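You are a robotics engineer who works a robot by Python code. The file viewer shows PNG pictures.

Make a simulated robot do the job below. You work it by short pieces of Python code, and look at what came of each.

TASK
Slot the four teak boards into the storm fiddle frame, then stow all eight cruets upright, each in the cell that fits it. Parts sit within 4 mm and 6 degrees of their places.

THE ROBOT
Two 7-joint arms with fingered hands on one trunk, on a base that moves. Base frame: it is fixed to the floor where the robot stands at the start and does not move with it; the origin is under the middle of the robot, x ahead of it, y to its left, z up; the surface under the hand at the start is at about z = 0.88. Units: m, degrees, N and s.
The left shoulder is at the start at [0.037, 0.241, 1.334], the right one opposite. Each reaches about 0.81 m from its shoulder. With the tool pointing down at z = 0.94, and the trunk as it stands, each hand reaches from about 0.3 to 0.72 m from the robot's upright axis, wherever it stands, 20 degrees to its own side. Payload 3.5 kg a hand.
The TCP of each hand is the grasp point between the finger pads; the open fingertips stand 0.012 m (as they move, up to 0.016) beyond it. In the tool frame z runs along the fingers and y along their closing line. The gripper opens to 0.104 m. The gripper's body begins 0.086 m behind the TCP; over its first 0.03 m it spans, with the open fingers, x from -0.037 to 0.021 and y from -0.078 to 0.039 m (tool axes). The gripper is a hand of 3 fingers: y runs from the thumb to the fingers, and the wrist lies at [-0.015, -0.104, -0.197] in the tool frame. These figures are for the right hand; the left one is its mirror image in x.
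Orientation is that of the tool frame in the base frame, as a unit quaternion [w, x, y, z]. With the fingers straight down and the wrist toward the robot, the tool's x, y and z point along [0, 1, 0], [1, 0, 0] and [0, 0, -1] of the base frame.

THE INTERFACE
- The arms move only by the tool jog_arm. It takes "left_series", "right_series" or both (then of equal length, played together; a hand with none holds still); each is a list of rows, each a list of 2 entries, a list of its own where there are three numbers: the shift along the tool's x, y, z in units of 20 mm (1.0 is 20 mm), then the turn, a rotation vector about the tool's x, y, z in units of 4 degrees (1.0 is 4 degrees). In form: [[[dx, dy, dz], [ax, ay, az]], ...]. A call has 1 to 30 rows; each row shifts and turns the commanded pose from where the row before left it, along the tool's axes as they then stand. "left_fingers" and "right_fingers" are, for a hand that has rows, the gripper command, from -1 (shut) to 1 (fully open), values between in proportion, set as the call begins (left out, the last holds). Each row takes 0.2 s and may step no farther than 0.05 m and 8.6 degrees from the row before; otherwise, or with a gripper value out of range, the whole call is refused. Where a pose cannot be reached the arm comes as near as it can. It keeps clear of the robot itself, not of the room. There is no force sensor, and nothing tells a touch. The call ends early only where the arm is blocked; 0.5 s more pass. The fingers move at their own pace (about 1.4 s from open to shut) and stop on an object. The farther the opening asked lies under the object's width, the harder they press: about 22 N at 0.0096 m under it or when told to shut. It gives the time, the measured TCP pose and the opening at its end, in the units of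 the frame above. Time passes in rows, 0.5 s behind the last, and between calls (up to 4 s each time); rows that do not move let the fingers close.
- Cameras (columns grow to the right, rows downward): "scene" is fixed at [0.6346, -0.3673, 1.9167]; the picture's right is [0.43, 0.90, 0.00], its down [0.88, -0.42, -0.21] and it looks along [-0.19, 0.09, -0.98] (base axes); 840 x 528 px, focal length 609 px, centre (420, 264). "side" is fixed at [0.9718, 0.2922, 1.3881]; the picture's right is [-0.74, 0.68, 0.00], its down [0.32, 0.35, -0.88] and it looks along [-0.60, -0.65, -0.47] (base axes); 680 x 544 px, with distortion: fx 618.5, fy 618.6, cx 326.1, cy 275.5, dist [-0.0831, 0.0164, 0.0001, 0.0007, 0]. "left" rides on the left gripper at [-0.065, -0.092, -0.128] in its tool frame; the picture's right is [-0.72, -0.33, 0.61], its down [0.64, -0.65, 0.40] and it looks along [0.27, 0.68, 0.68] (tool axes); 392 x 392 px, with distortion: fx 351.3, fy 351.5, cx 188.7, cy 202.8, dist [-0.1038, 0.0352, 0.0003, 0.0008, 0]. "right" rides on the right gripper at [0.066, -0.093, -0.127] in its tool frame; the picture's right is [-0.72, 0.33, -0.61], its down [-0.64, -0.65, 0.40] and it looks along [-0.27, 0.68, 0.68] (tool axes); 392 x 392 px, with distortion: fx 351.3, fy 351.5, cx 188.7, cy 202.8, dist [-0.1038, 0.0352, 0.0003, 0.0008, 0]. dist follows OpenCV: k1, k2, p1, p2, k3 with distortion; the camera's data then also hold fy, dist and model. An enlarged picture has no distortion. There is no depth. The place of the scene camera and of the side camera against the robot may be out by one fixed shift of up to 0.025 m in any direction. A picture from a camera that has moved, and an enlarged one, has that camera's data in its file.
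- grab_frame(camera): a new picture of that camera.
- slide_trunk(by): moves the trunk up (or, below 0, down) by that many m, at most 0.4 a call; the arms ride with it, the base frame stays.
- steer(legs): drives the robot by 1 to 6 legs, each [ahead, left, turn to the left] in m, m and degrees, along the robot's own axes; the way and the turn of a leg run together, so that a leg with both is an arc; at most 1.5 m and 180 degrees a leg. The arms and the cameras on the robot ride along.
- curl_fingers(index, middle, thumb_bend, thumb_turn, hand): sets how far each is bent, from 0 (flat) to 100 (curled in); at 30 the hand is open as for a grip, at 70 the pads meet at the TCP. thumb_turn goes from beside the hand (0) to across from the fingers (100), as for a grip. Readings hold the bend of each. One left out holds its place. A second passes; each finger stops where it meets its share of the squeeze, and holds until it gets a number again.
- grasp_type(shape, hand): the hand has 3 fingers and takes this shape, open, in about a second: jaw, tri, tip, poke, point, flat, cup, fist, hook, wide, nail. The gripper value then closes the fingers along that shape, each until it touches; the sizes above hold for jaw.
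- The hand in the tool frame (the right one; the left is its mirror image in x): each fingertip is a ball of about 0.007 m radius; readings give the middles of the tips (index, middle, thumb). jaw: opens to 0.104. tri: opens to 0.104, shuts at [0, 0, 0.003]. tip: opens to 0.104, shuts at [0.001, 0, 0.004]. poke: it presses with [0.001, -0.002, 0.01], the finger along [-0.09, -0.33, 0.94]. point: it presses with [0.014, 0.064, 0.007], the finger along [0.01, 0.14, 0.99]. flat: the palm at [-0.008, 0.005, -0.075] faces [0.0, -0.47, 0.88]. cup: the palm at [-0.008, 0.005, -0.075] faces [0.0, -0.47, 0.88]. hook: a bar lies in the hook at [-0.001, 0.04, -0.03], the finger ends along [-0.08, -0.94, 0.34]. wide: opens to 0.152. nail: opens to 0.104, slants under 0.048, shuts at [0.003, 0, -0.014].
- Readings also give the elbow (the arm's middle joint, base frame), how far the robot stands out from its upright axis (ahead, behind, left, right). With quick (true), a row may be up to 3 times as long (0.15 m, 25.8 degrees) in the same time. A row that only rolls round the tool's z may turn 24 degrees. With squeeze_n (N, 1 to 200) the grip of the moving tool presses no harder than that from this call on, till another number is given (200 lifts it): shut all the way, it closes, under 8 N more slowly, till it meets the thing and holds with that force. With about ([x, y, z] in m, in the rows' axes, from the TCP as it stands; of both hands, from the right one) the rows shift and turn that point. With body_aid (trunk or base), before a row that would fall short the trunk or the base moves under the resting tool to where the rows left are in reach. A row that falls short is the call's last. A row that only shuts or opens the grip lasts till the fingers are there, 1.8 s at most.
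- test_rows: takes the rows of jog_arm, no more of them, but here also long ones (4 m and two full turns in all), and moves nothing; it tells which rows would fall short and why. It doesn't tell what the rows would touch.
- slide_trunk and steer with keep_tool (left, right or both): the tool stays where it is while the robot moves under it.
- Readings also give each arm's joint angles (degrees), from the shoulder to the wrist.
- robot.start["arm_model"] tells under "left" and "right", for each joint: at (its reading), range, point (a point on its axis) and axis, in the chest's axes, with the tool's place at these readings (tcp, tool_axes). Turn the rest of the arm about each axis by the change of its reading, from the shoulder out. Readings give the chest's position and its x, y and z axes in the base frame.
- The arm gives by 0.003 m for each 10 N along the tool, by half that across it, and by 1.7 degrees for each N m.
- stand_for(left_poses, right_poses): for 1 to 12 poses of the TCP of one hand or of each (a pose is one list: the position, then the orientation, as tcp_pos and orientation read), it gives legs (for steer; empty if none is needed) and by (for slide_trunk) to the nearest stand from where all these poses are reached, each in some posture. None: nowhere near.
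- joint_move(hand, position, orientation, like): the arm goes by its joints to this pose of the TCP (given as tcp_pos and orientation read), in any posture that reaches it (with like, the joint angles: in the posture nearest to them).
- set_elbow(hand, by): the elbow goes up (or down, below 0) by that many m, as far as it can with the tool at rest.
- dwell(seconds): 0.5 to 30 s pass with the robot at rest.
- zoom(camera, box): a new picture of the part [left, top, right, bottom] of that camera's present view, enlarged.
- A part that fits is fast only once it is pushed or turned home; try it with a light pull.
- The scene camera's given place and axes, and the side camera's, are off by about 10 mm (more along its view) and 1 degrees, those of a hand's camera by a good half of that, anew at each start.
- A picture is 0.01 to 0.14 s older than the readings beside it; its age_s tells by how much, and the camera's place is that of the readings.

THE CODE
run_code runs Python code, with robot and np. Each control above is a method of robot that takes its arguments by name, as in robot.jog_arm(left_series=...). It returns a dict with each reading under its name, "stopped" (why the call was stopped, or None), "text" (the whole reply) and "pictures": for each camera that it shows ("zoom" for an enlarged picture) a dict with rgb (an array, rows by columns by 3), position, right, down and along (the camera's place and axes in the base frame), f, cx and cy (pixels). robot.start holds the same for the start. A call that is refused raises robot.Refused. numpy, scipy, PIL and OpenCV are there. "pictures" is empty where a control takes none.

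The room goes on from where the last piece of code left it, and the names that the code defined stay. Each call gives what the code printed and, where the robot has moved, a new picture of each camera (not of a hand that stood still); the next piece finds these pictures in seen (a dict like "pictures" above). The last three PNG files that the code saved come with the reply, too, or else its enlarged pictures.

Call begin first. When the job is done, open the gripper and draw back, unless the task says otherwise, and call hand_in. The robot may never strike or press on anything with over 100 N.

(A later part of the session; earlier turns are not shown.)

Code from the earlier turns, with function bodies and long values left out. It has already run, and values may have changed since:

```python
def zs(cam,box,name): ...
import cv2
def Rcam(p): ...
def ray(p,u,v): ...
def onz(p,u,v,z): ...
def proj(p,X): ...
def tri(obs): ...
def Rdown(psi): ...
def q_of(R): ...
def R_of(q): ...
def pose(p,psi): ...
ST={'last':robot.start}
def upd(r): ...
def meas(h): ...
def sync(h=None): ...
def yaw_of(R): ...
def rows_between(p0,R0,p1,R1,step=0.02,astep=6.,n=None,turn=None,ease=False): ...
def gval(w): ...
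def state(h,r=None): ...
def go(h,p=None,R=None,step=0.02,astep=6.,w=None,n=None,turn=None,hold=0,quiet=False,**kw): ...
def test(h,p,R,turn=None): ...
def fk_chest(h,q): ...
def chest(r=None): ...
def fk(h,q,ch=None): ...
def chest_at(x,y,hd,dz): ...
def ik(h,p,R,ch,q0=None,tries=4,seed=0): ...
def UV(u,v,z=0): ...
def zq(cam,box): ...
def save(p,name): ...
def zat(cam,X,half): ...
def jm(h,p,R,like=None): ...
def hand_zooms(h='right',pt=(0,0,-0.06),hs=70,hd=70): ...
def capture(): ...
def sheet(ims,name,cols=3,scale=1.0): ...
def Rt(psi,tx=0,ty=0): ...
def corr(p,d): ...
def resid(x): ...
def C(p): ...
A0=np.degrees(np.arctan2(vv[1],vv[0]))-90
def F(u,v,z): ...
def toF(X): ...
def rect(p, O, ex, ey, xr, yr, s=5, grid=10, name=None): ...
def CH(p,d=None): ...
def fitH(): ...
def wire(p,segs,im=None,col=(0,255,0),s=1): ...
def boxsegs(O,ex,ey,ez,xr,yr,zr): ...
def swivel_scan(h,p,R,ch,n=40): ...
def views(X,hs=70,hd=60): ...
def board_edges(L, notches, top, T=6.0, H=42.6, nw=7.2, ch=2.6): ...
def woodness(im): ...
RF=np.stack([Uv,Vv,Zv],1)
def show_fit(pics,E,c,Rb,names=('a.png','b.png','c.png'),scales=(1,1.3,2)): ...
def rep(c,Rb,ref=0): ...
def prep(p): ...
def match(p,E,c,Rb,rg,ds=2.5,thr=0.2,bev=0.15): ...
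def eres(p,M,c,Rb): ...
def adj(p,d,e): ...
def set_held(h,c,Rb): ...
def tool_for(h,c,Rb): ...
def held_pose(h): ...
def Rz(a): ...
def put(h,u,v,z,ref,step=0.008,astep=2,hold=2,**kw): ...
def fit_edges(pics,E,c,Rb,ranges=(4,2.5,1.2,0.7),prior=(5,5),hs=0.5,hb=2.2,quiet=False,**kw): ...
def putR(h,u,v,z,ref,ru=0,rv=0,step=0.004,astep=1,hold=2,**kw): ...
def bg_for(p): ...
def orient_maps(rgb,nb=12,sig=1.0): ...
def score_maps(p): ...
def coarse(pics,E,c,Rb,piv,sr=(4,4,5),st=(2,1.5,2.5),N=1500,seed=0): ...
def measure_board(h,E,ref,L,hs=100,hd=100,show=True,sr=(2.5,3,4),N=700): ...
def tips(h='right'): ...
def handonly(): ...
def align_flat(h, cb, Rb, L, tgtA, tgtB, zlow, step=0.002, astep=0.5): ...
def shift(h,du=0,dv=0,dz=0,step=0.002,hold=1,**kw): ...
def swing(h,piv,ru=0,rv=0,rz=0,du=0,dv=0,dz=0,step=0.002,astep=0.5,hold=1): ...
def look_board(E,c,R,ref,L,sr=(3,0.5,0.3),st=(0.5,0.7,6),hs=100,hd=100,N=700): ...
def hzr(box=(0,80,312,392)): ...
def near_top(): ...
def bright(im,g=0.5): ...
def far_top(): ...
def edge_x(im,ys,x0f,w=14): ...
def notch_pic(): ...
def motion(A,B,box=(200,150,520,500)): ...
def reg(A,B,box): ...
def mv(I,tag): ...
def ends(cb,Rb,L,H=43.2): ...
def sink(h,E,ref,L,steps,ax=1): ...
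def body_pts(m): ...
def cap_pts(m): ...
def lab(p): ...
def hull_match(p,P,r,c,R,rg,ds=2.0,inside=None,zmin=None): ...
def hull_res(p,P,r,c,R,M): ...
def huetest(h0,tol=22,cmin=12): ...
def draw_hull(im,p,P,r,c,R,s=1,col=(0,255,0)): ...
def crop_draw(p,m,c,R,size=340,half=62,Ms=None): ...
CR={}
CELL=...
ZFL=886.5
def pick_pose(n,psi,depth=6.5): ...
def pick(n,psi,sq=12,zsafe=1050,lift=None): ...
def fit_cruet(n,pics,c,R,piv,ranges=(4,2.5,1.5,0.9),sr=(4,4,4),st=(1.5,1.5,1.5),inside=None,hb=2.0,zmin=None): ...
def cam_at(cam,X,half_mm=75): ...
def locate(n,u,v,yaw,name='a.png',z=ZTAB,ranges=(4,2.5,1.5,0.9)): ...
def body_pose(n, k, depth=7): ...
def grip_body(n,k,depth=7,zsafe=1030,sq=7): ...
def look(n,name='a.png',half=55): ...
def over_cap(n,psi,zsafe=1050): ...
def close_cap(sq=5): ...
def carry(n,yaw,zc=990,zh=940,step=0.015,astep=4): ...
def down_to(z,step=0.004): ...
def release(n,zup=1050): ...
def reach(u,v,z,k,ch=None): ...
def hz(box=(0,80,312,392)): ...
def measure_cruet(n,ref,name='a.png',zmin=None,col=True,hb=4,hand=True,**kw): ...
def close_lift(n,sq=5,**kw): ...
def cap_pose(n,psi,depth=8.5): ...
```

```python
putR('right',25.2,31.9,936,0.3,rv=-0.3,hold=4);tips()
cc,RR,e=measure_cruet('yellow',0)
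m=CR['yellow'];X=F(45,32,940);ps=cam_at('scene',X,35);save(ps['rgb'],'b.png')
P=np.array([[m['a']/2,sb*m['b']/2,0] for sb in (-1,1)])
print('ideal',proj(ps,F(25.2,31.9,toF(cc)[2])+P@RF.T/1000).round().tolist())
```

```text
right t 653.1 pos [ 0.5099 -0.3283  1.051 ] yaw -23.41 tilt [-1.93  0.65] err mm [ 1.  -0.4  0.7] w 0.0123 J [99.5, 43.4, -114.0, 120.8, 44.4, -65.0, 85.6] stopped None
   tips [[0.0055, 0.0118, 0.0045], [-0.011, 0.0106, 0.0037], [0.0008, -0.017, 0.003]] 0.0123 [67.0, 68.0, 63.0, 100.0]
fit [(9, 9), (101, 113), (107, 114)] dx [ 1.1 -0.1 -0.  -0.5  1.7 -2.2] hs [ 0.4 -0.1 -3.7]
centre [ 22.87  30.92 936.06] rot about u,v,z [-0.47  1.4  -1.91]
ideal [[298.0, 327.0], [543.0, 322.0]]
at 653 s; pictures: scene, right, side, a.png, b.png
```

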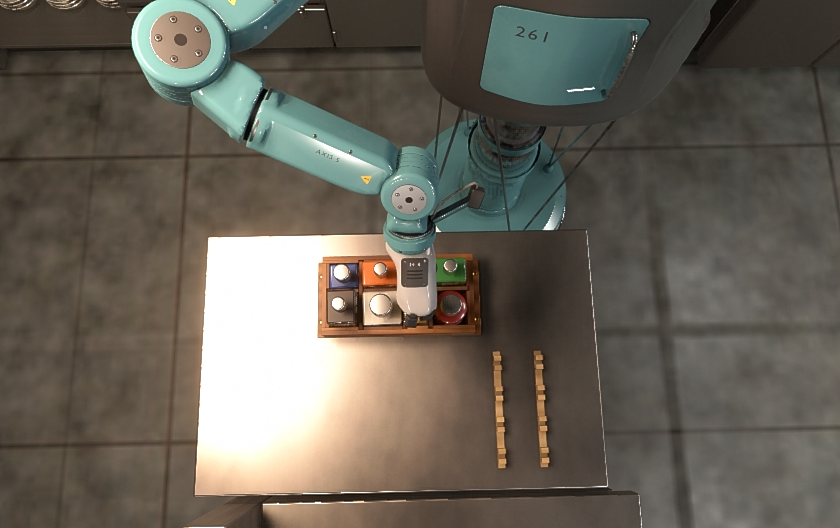

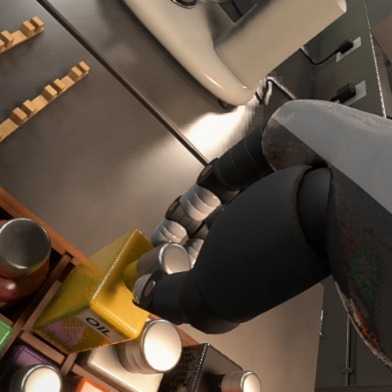

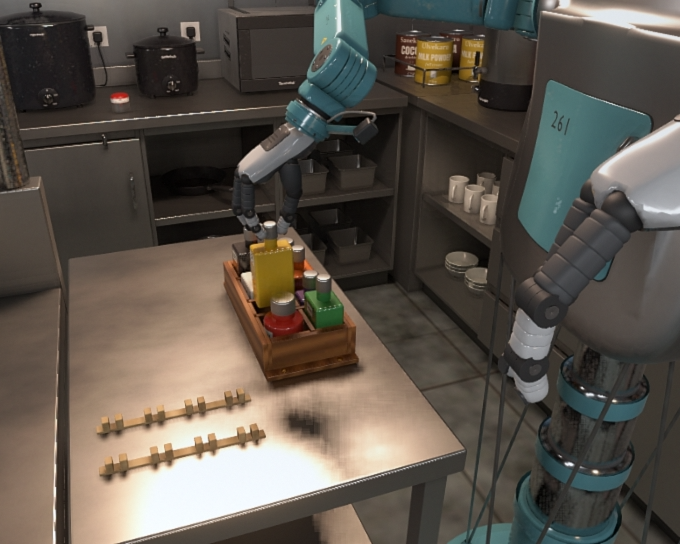

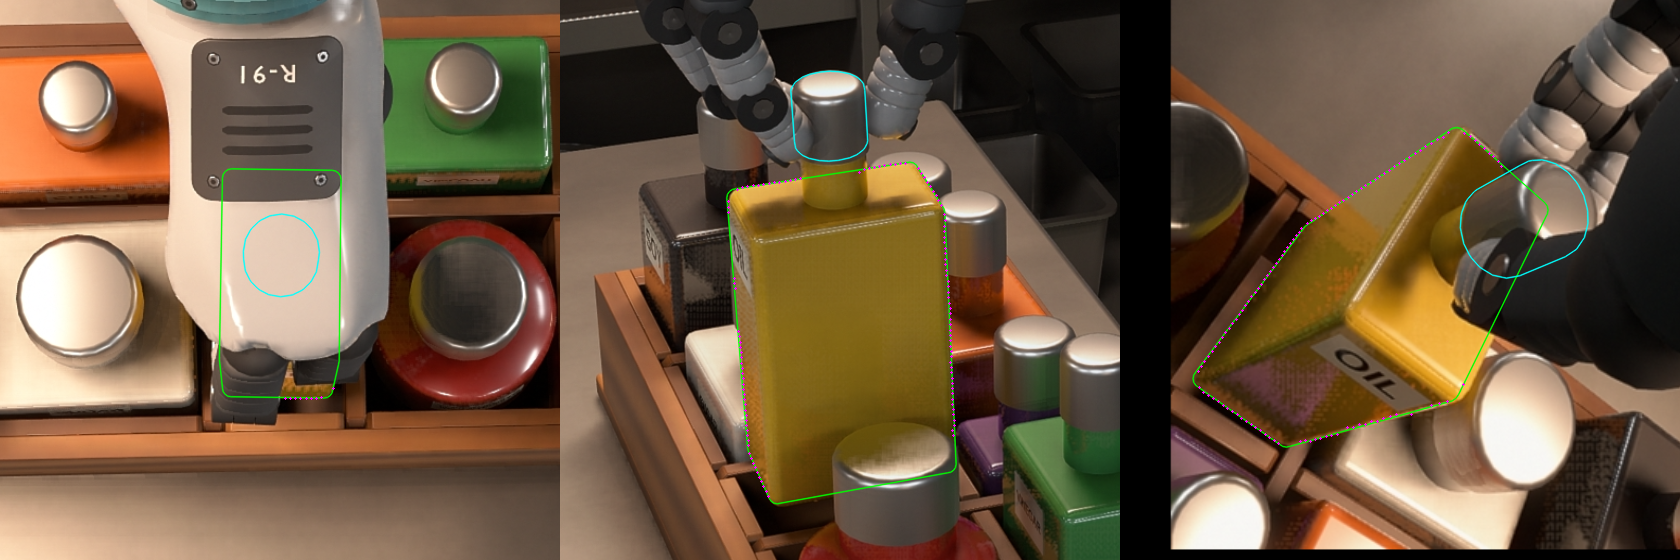

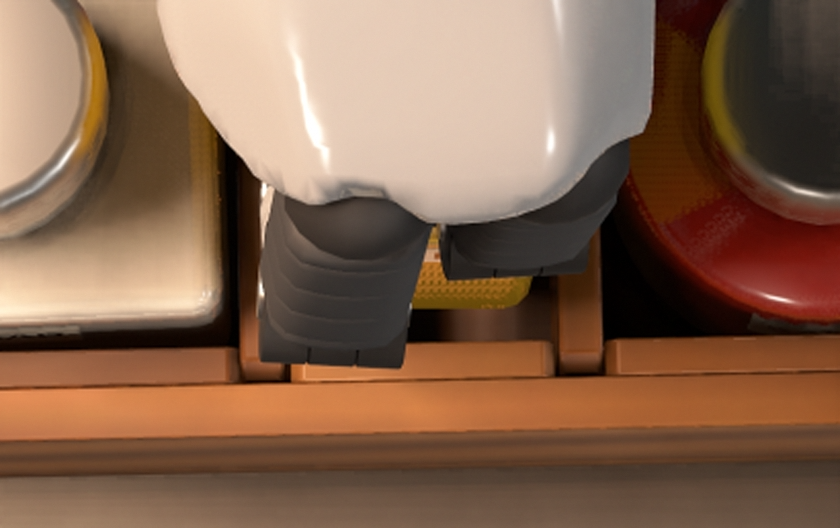

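```python
putR('right',25.0,31.8,933,-0.5,rv=0.6,ru=-0.2,hold=3);tips()
cc,RR,e=measure_cruet('yellow',0)
ps=cam_at('scene',X,35);save(ps['rgb'],'b.png')
print('ideal',proj(ps,F(25.2,31.9,toF(cc)[2])+P@RF.T/1000).round().tolist())
```

```text
right t 654.2 pos [ 0.5107 -0.3296  1.0485] yaw -22.00 tilt [-1.78 -0.23] err mm [ 1.2 -1.9  1.2] w 0.0122 J [98.8, 44.2, -114.2, 121.1, 42.5, -63.5, 85.2] stopped None
   tips [[0.0055, 0.0118, 0.0045], [-0.011, 0.0106, 0.0037], [0.0008, -0.017, 0.003]] 0.0122 [67.0, 68.0, 63.0, 100.0]
fit [(12, 12), (96, 121), (102, 113)] dx [ 0.2  0.1  0.2 -0.   0.1 -0. ] hs [ 0.1 -0.4 -3.5]
centre [ 25.05  31.77 933.22] rot about u,v,z [-0.25  0.67 -0.51]
ideal [[299.0, 330.0], [542.0, 325.0]]
at 654 s; pictures: scene, side, a.png, b.png
```

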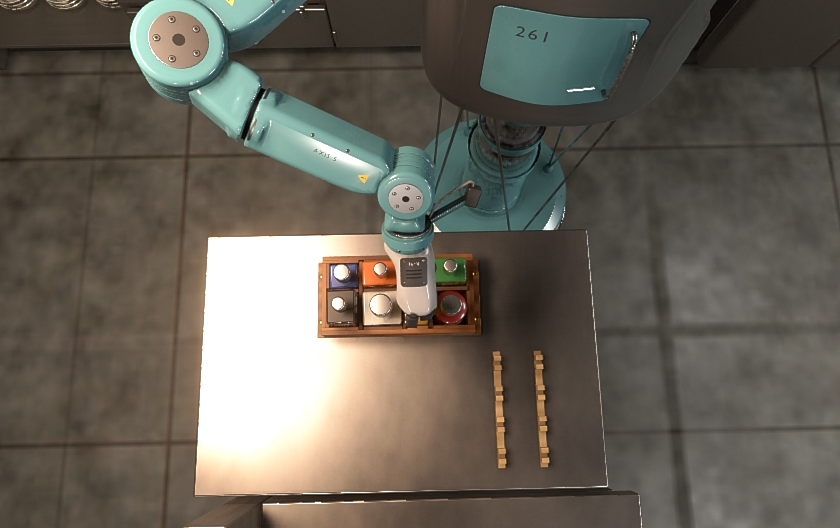

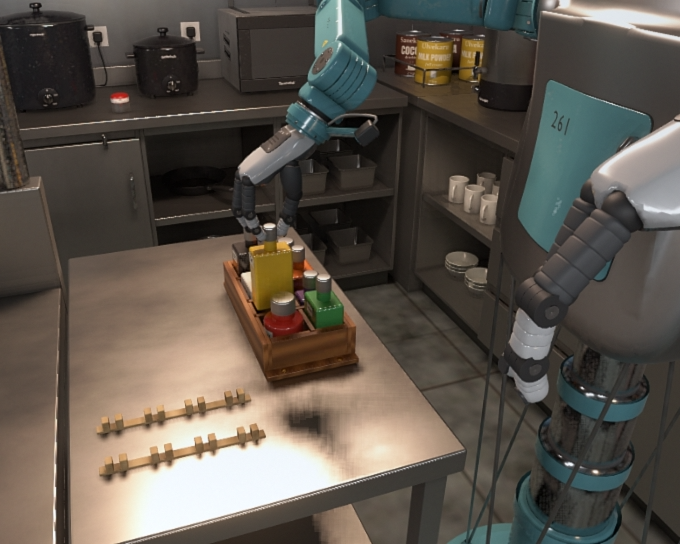

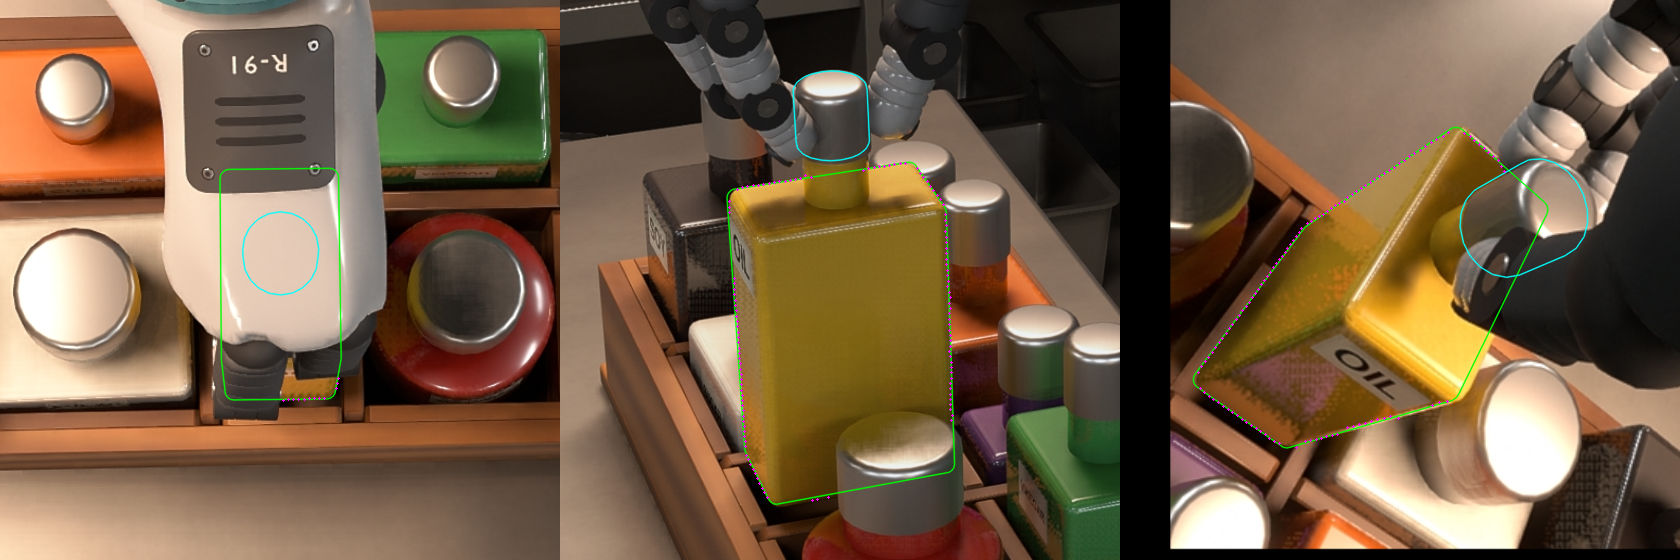

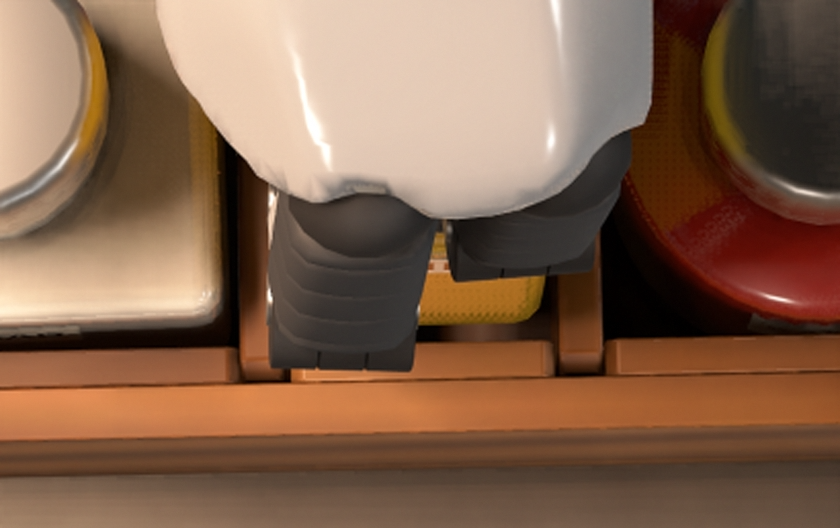

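```python
down_to(922,step=0.0025)
look('yellow',half=68)
```

```text
tips [[0.0049, 0.0107, 0.0041], [-0.011, 0.0106, 0.0037], [-0.0009, -0.0173, 0.003]] 0.0112 [67.0, 68.0, 64.0, 100.0]
right t 655.7 pos [ 0.5119 -0.3285  1.0375] yaw -22.16 tilt [-1.71 -0.32] err mm [ 2.4 -0.8  1.4] w 0.0112 J [97.1, 43.7, -114.5, 120.3, 40.6, -63.0, 85.9] stopped None
at 656 s; pictures: scene, right, side, a.png
```

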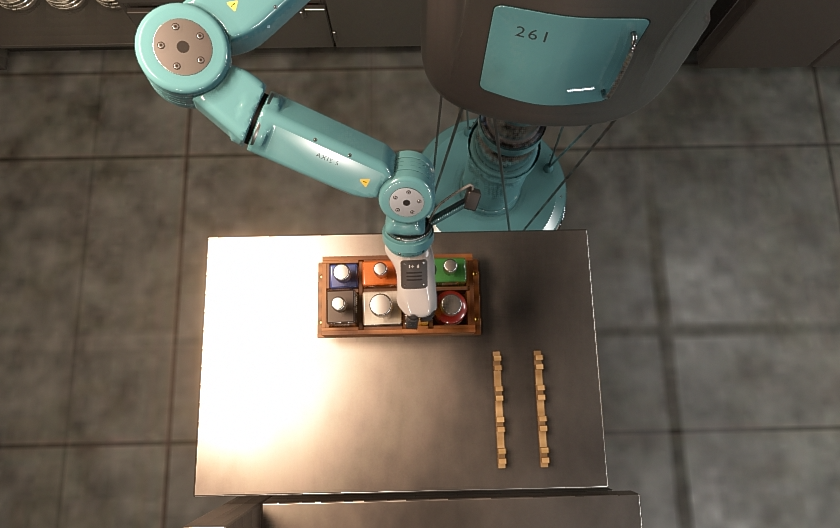

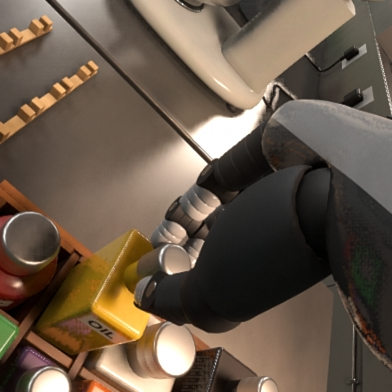

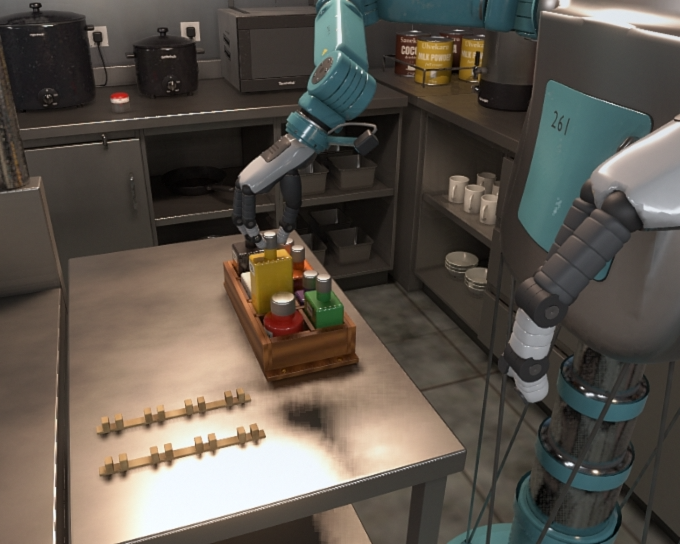

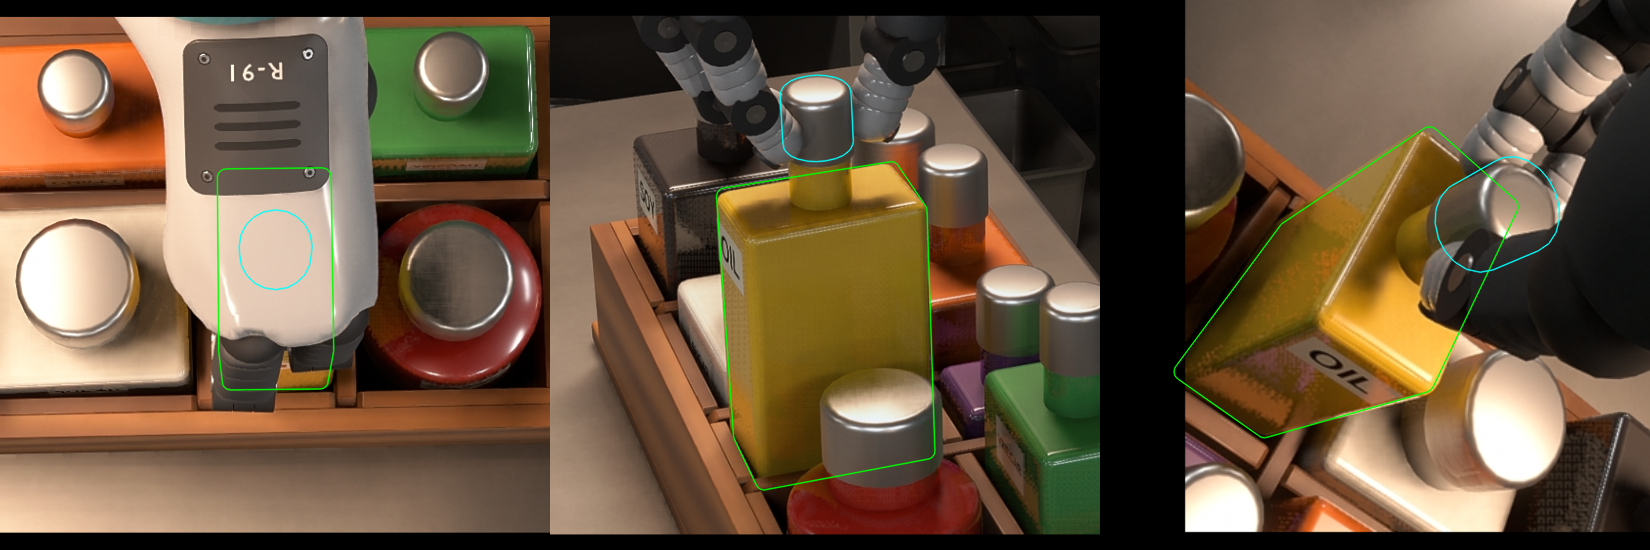

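```python
shift('right',du=-0.4,hold=0)
down_to(ZFL+0.3)
look('yellow',half=68)
```

```text
tips [[0.0049, 0.0121, 0.0036], [-0.011, 0.0106, 0.0037], [0.0, -0.0173, 0.0034]] 0.0114 [67.0, 68.0, 63.0, 100.0]
right t 658.5 pos [ 0.5096 -0.3274  1.0026] yaw -22.16 tilt [-1.71 -0.32] err mm [0.4 0.2 1.7] w 0.0114 J [91.8, 42.4, -116.0, 117.4, 34.3, -61.0, 88.7] stopped None
at 659 s; pictures: scene, right, side, a.png
```

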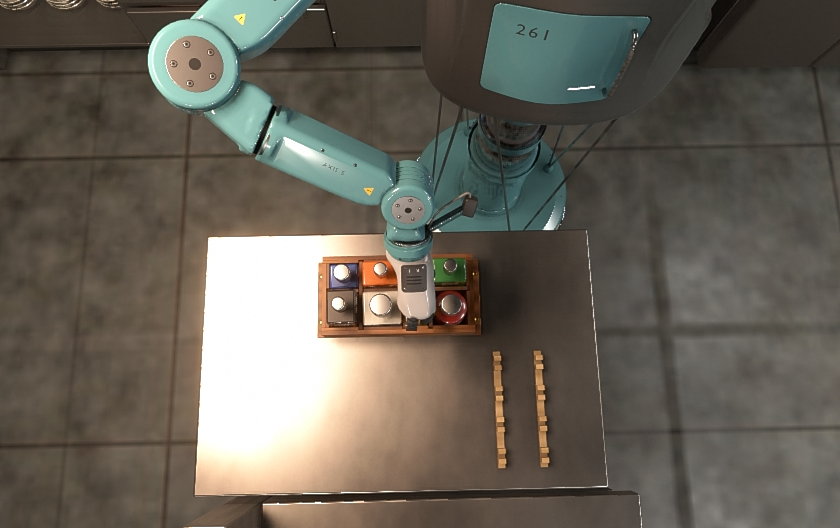

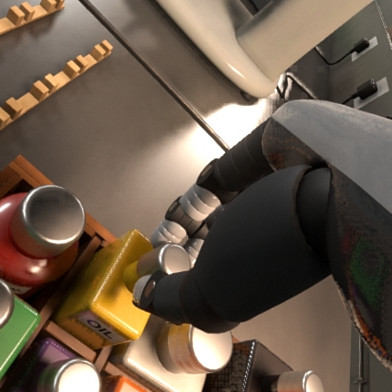

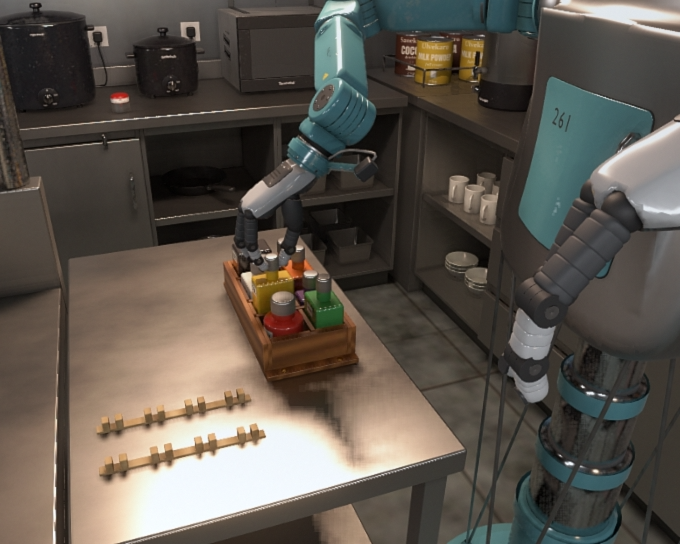

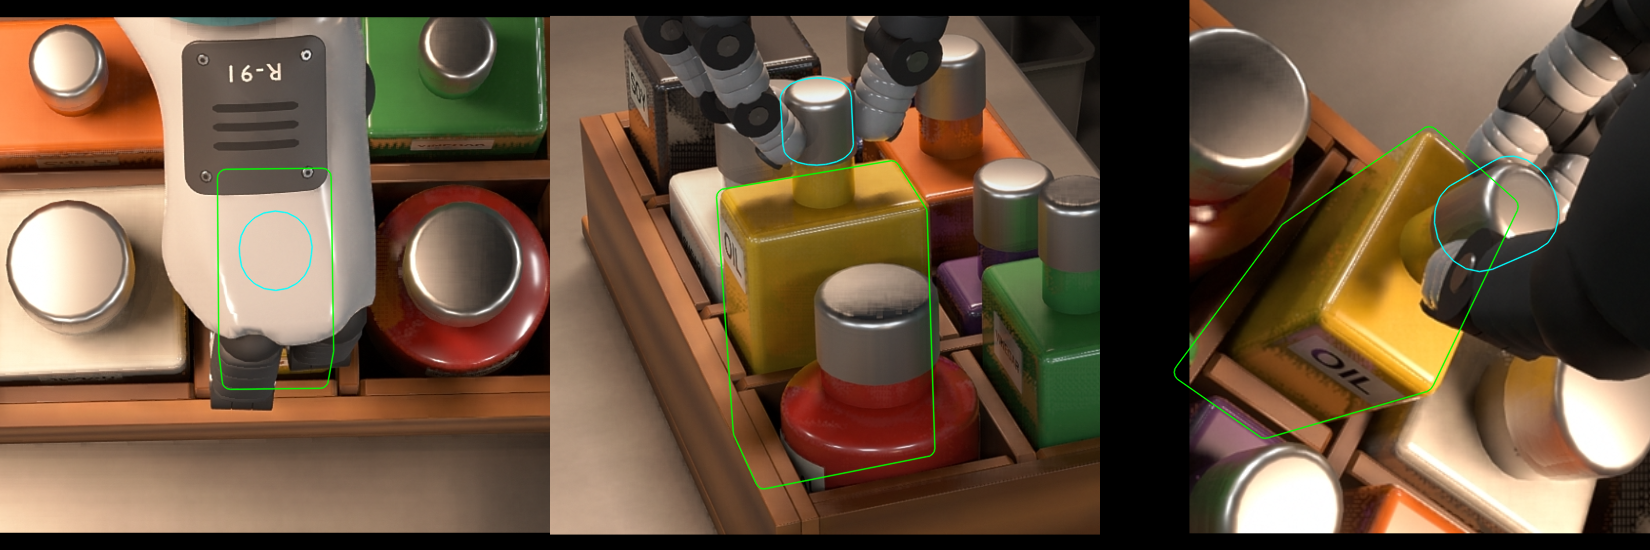

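```python
release('yellow',1075)
go('right',F(60,-270,1130),A0+0,step=0.025,w=0.104,hold=2)
upd(robot.dwell(seconds=2))
X=F(0,0,940)
ps=cam_at('scene',X,92);pd=cam_at('side',X,115)
out=[]
for p in (ps,pd):
    s=1.8;q=dict(p);q['f']=p['f']*s;q['cx']=p['cx']*s;q['cy']=p['cy']*s
    im=cv2.resize(p['rgb'],None,fx=s,fy=s,interpolation=cv2.INTER_CUBIC)
    for n,(u,v,y) in CELL.items():
        draw_hull(im,q,cap_pts(CR[n]),2,F(u,v,ZFL),RF@Rz(y),col=(0,255,255))
    out.append(im)
save(out[0],'a.png');save(out[1],'b.png')
```

```text
tips [[0.0057, 0.0237, 0.0042], [-0.0112, 0.025, 0.0036], [-0.0005, -0.025, 0.0034]] 0.0318 [57.0, 56.0, 58.0, 100.0]
right t 663.9 pos [ 0.5093 -0.3272  1.0767] yaw -22.00 tilt [-1.71 -0.33] err mm [0.1 0.4 1.7] w 0.0318 J [103.1, 44.7, -113.8, 122.5, 47.1, -64.2, 83.8] stopped None
right t 666.9 pos [ 0.4239 -0.6188  1.1317] yaw -22.75 tilt [-0.03 -0.16] err mm [1.1 1.  1.7] w 0.0976 J [107.0, 71.8, -109.6, 86.1, 89.8, -47.5, 8.3] stopped None
at 669 s; pictures: scene, right, side, a.png, b.png
```

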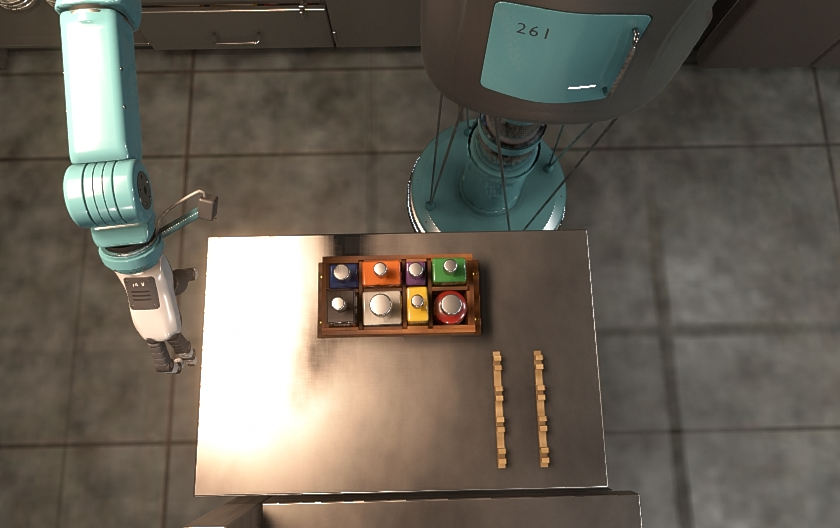

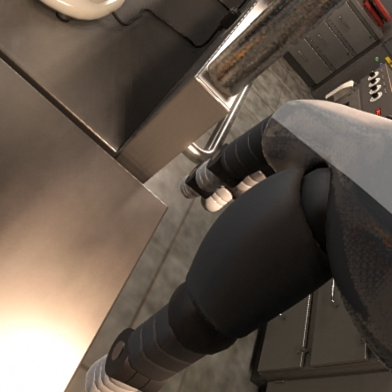

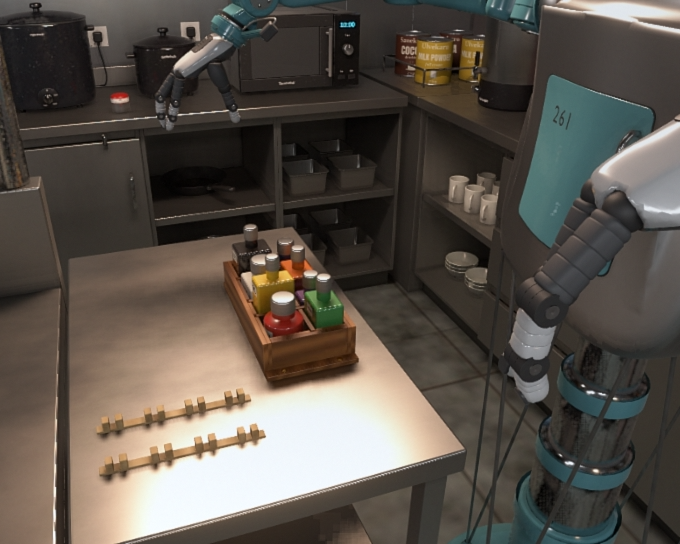

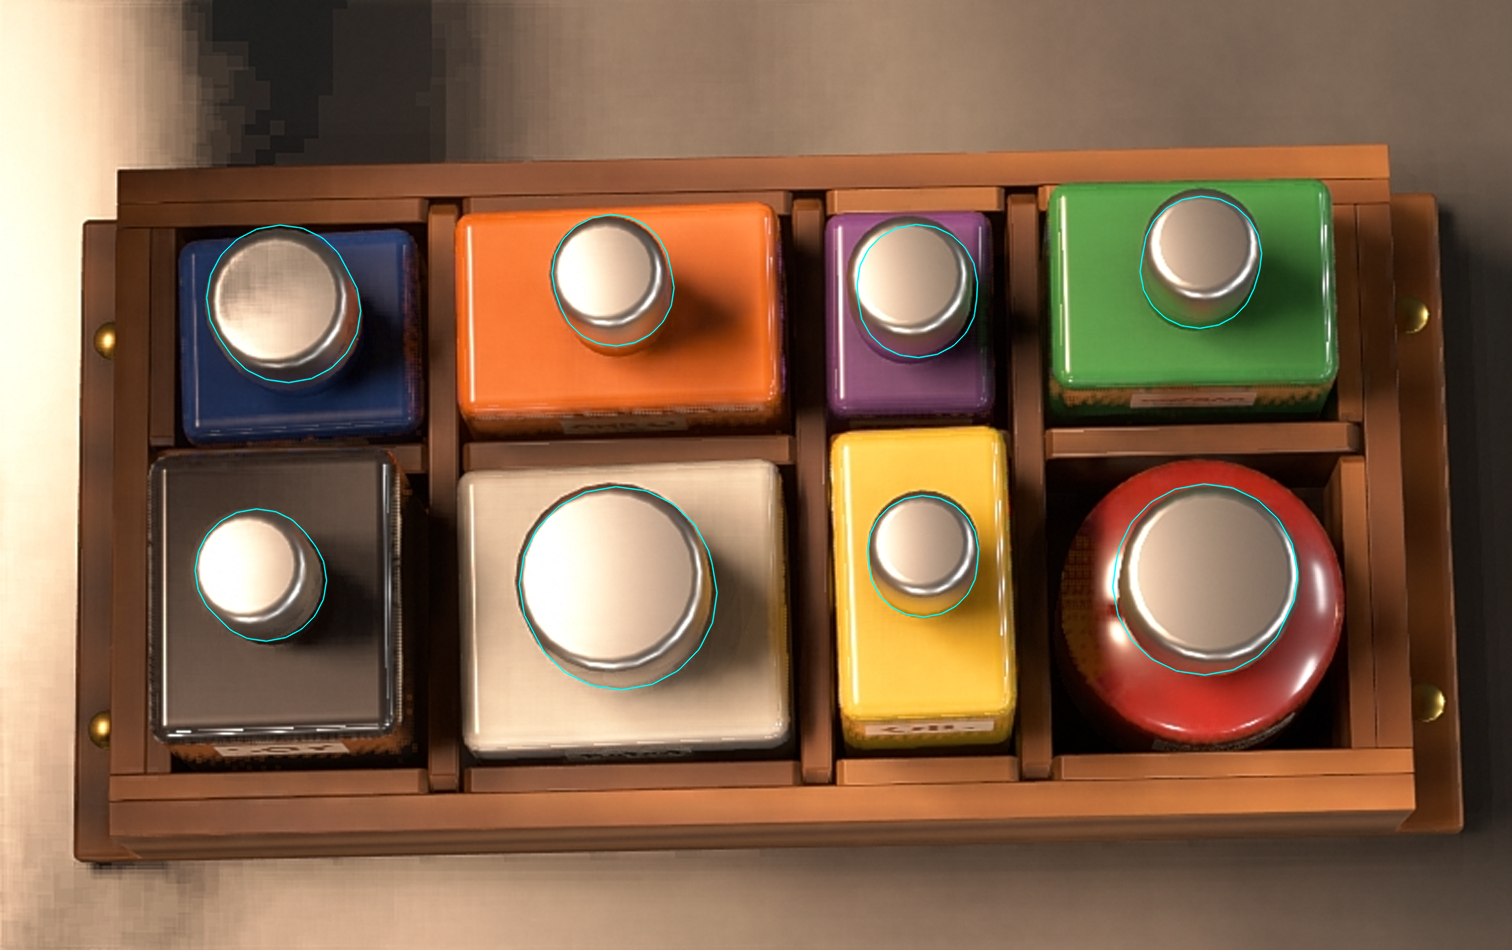

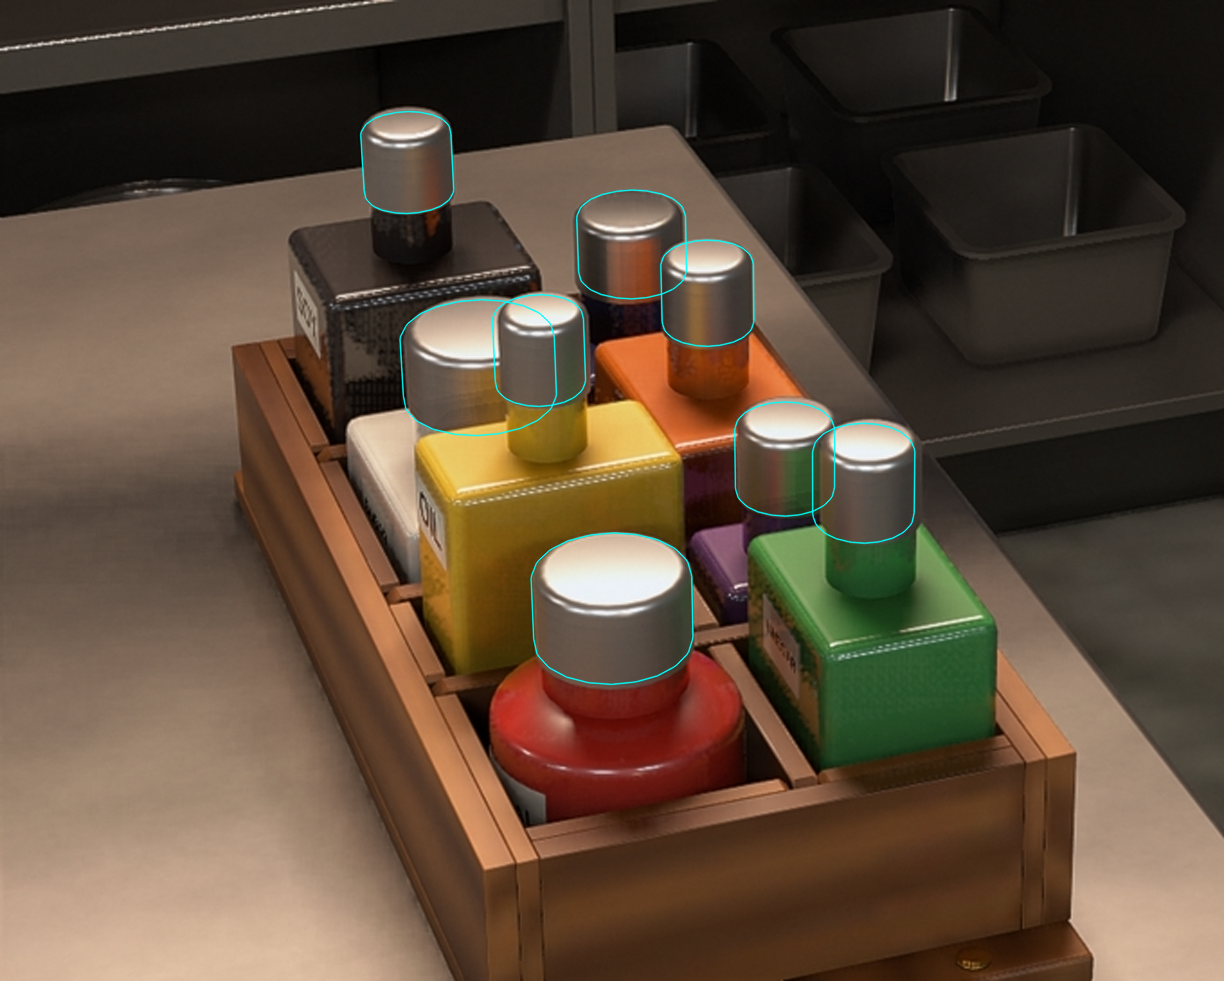

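```python
a=robot.start['pictures']
sheet([a['scene']['rgb'],seen['scene']['rgb'],a['side']['rgb'],seen['side']['rgb']],'a.png',2)
print(ST['last']['right_grip_width'],ST['last']['left_grip_width'],ST['last']['right_tcp_pos'],ST['last']['left_tcp_pos'])
```

```text
0.0976 0.1037 [0.4241, -0.6187, 1.1317] [0.7, 0.2068, 1.2188]
at 669 s; pictures: a.png
```

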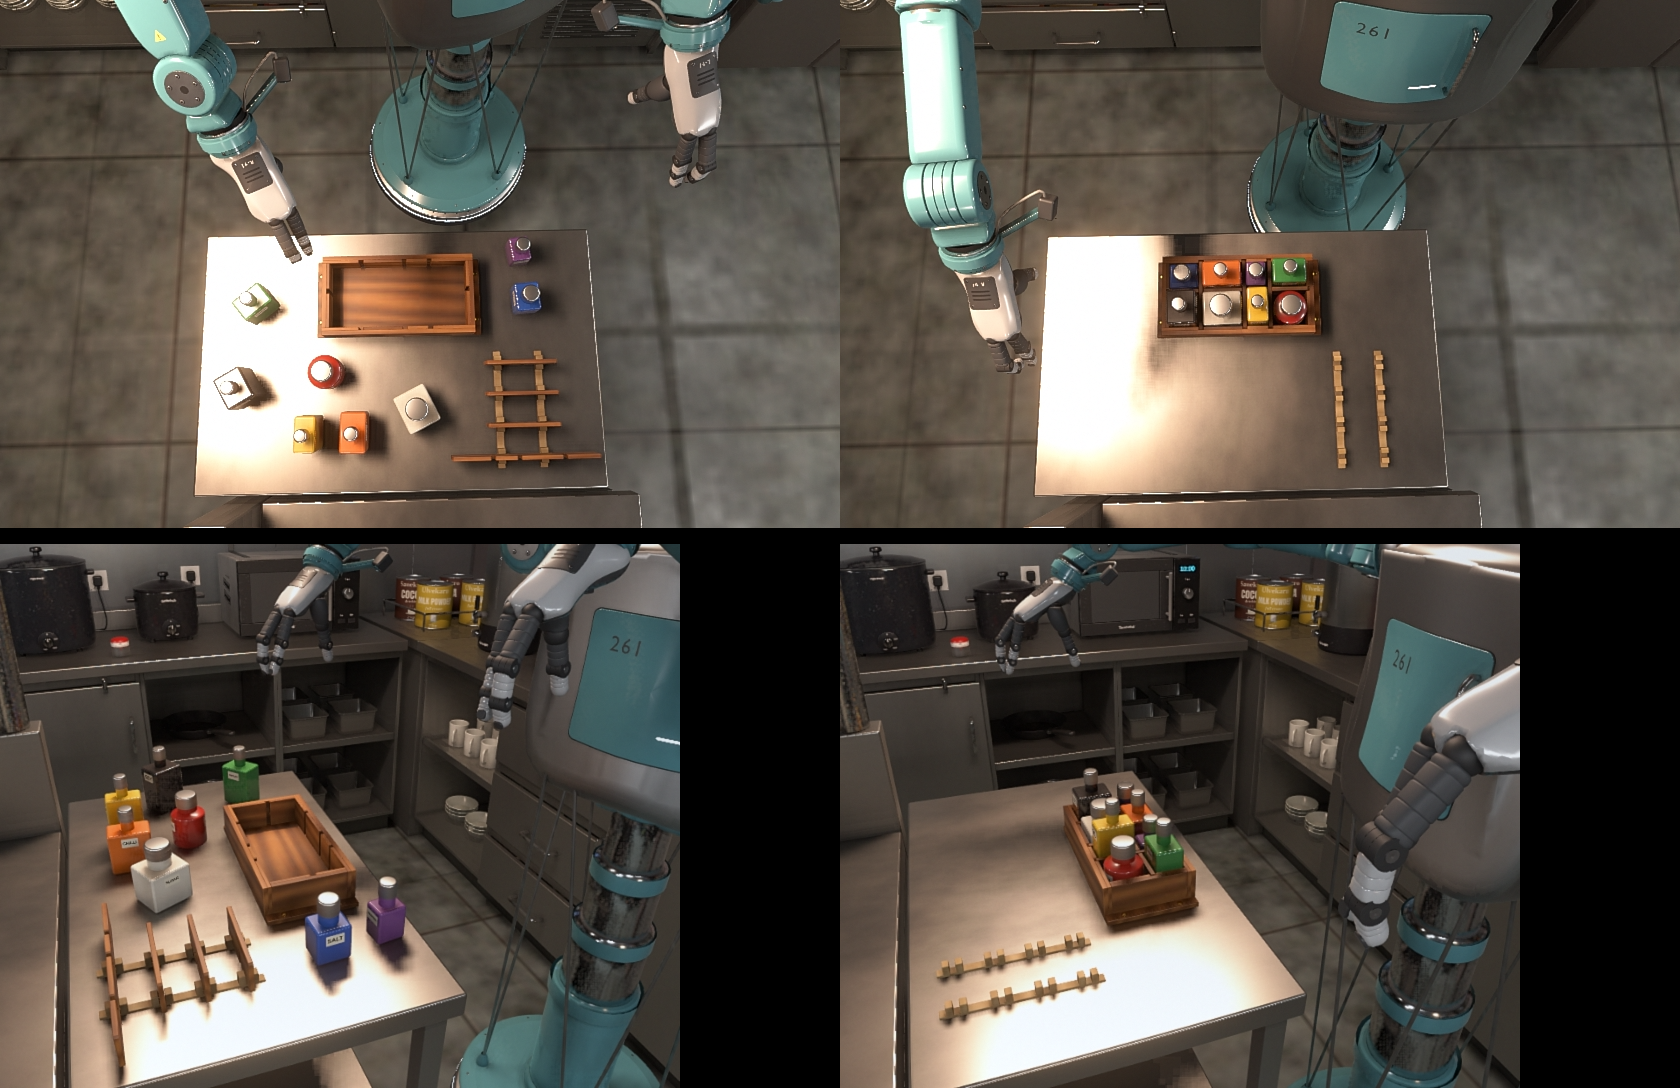

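Request:
hand_in()

```text
Handed in.
```

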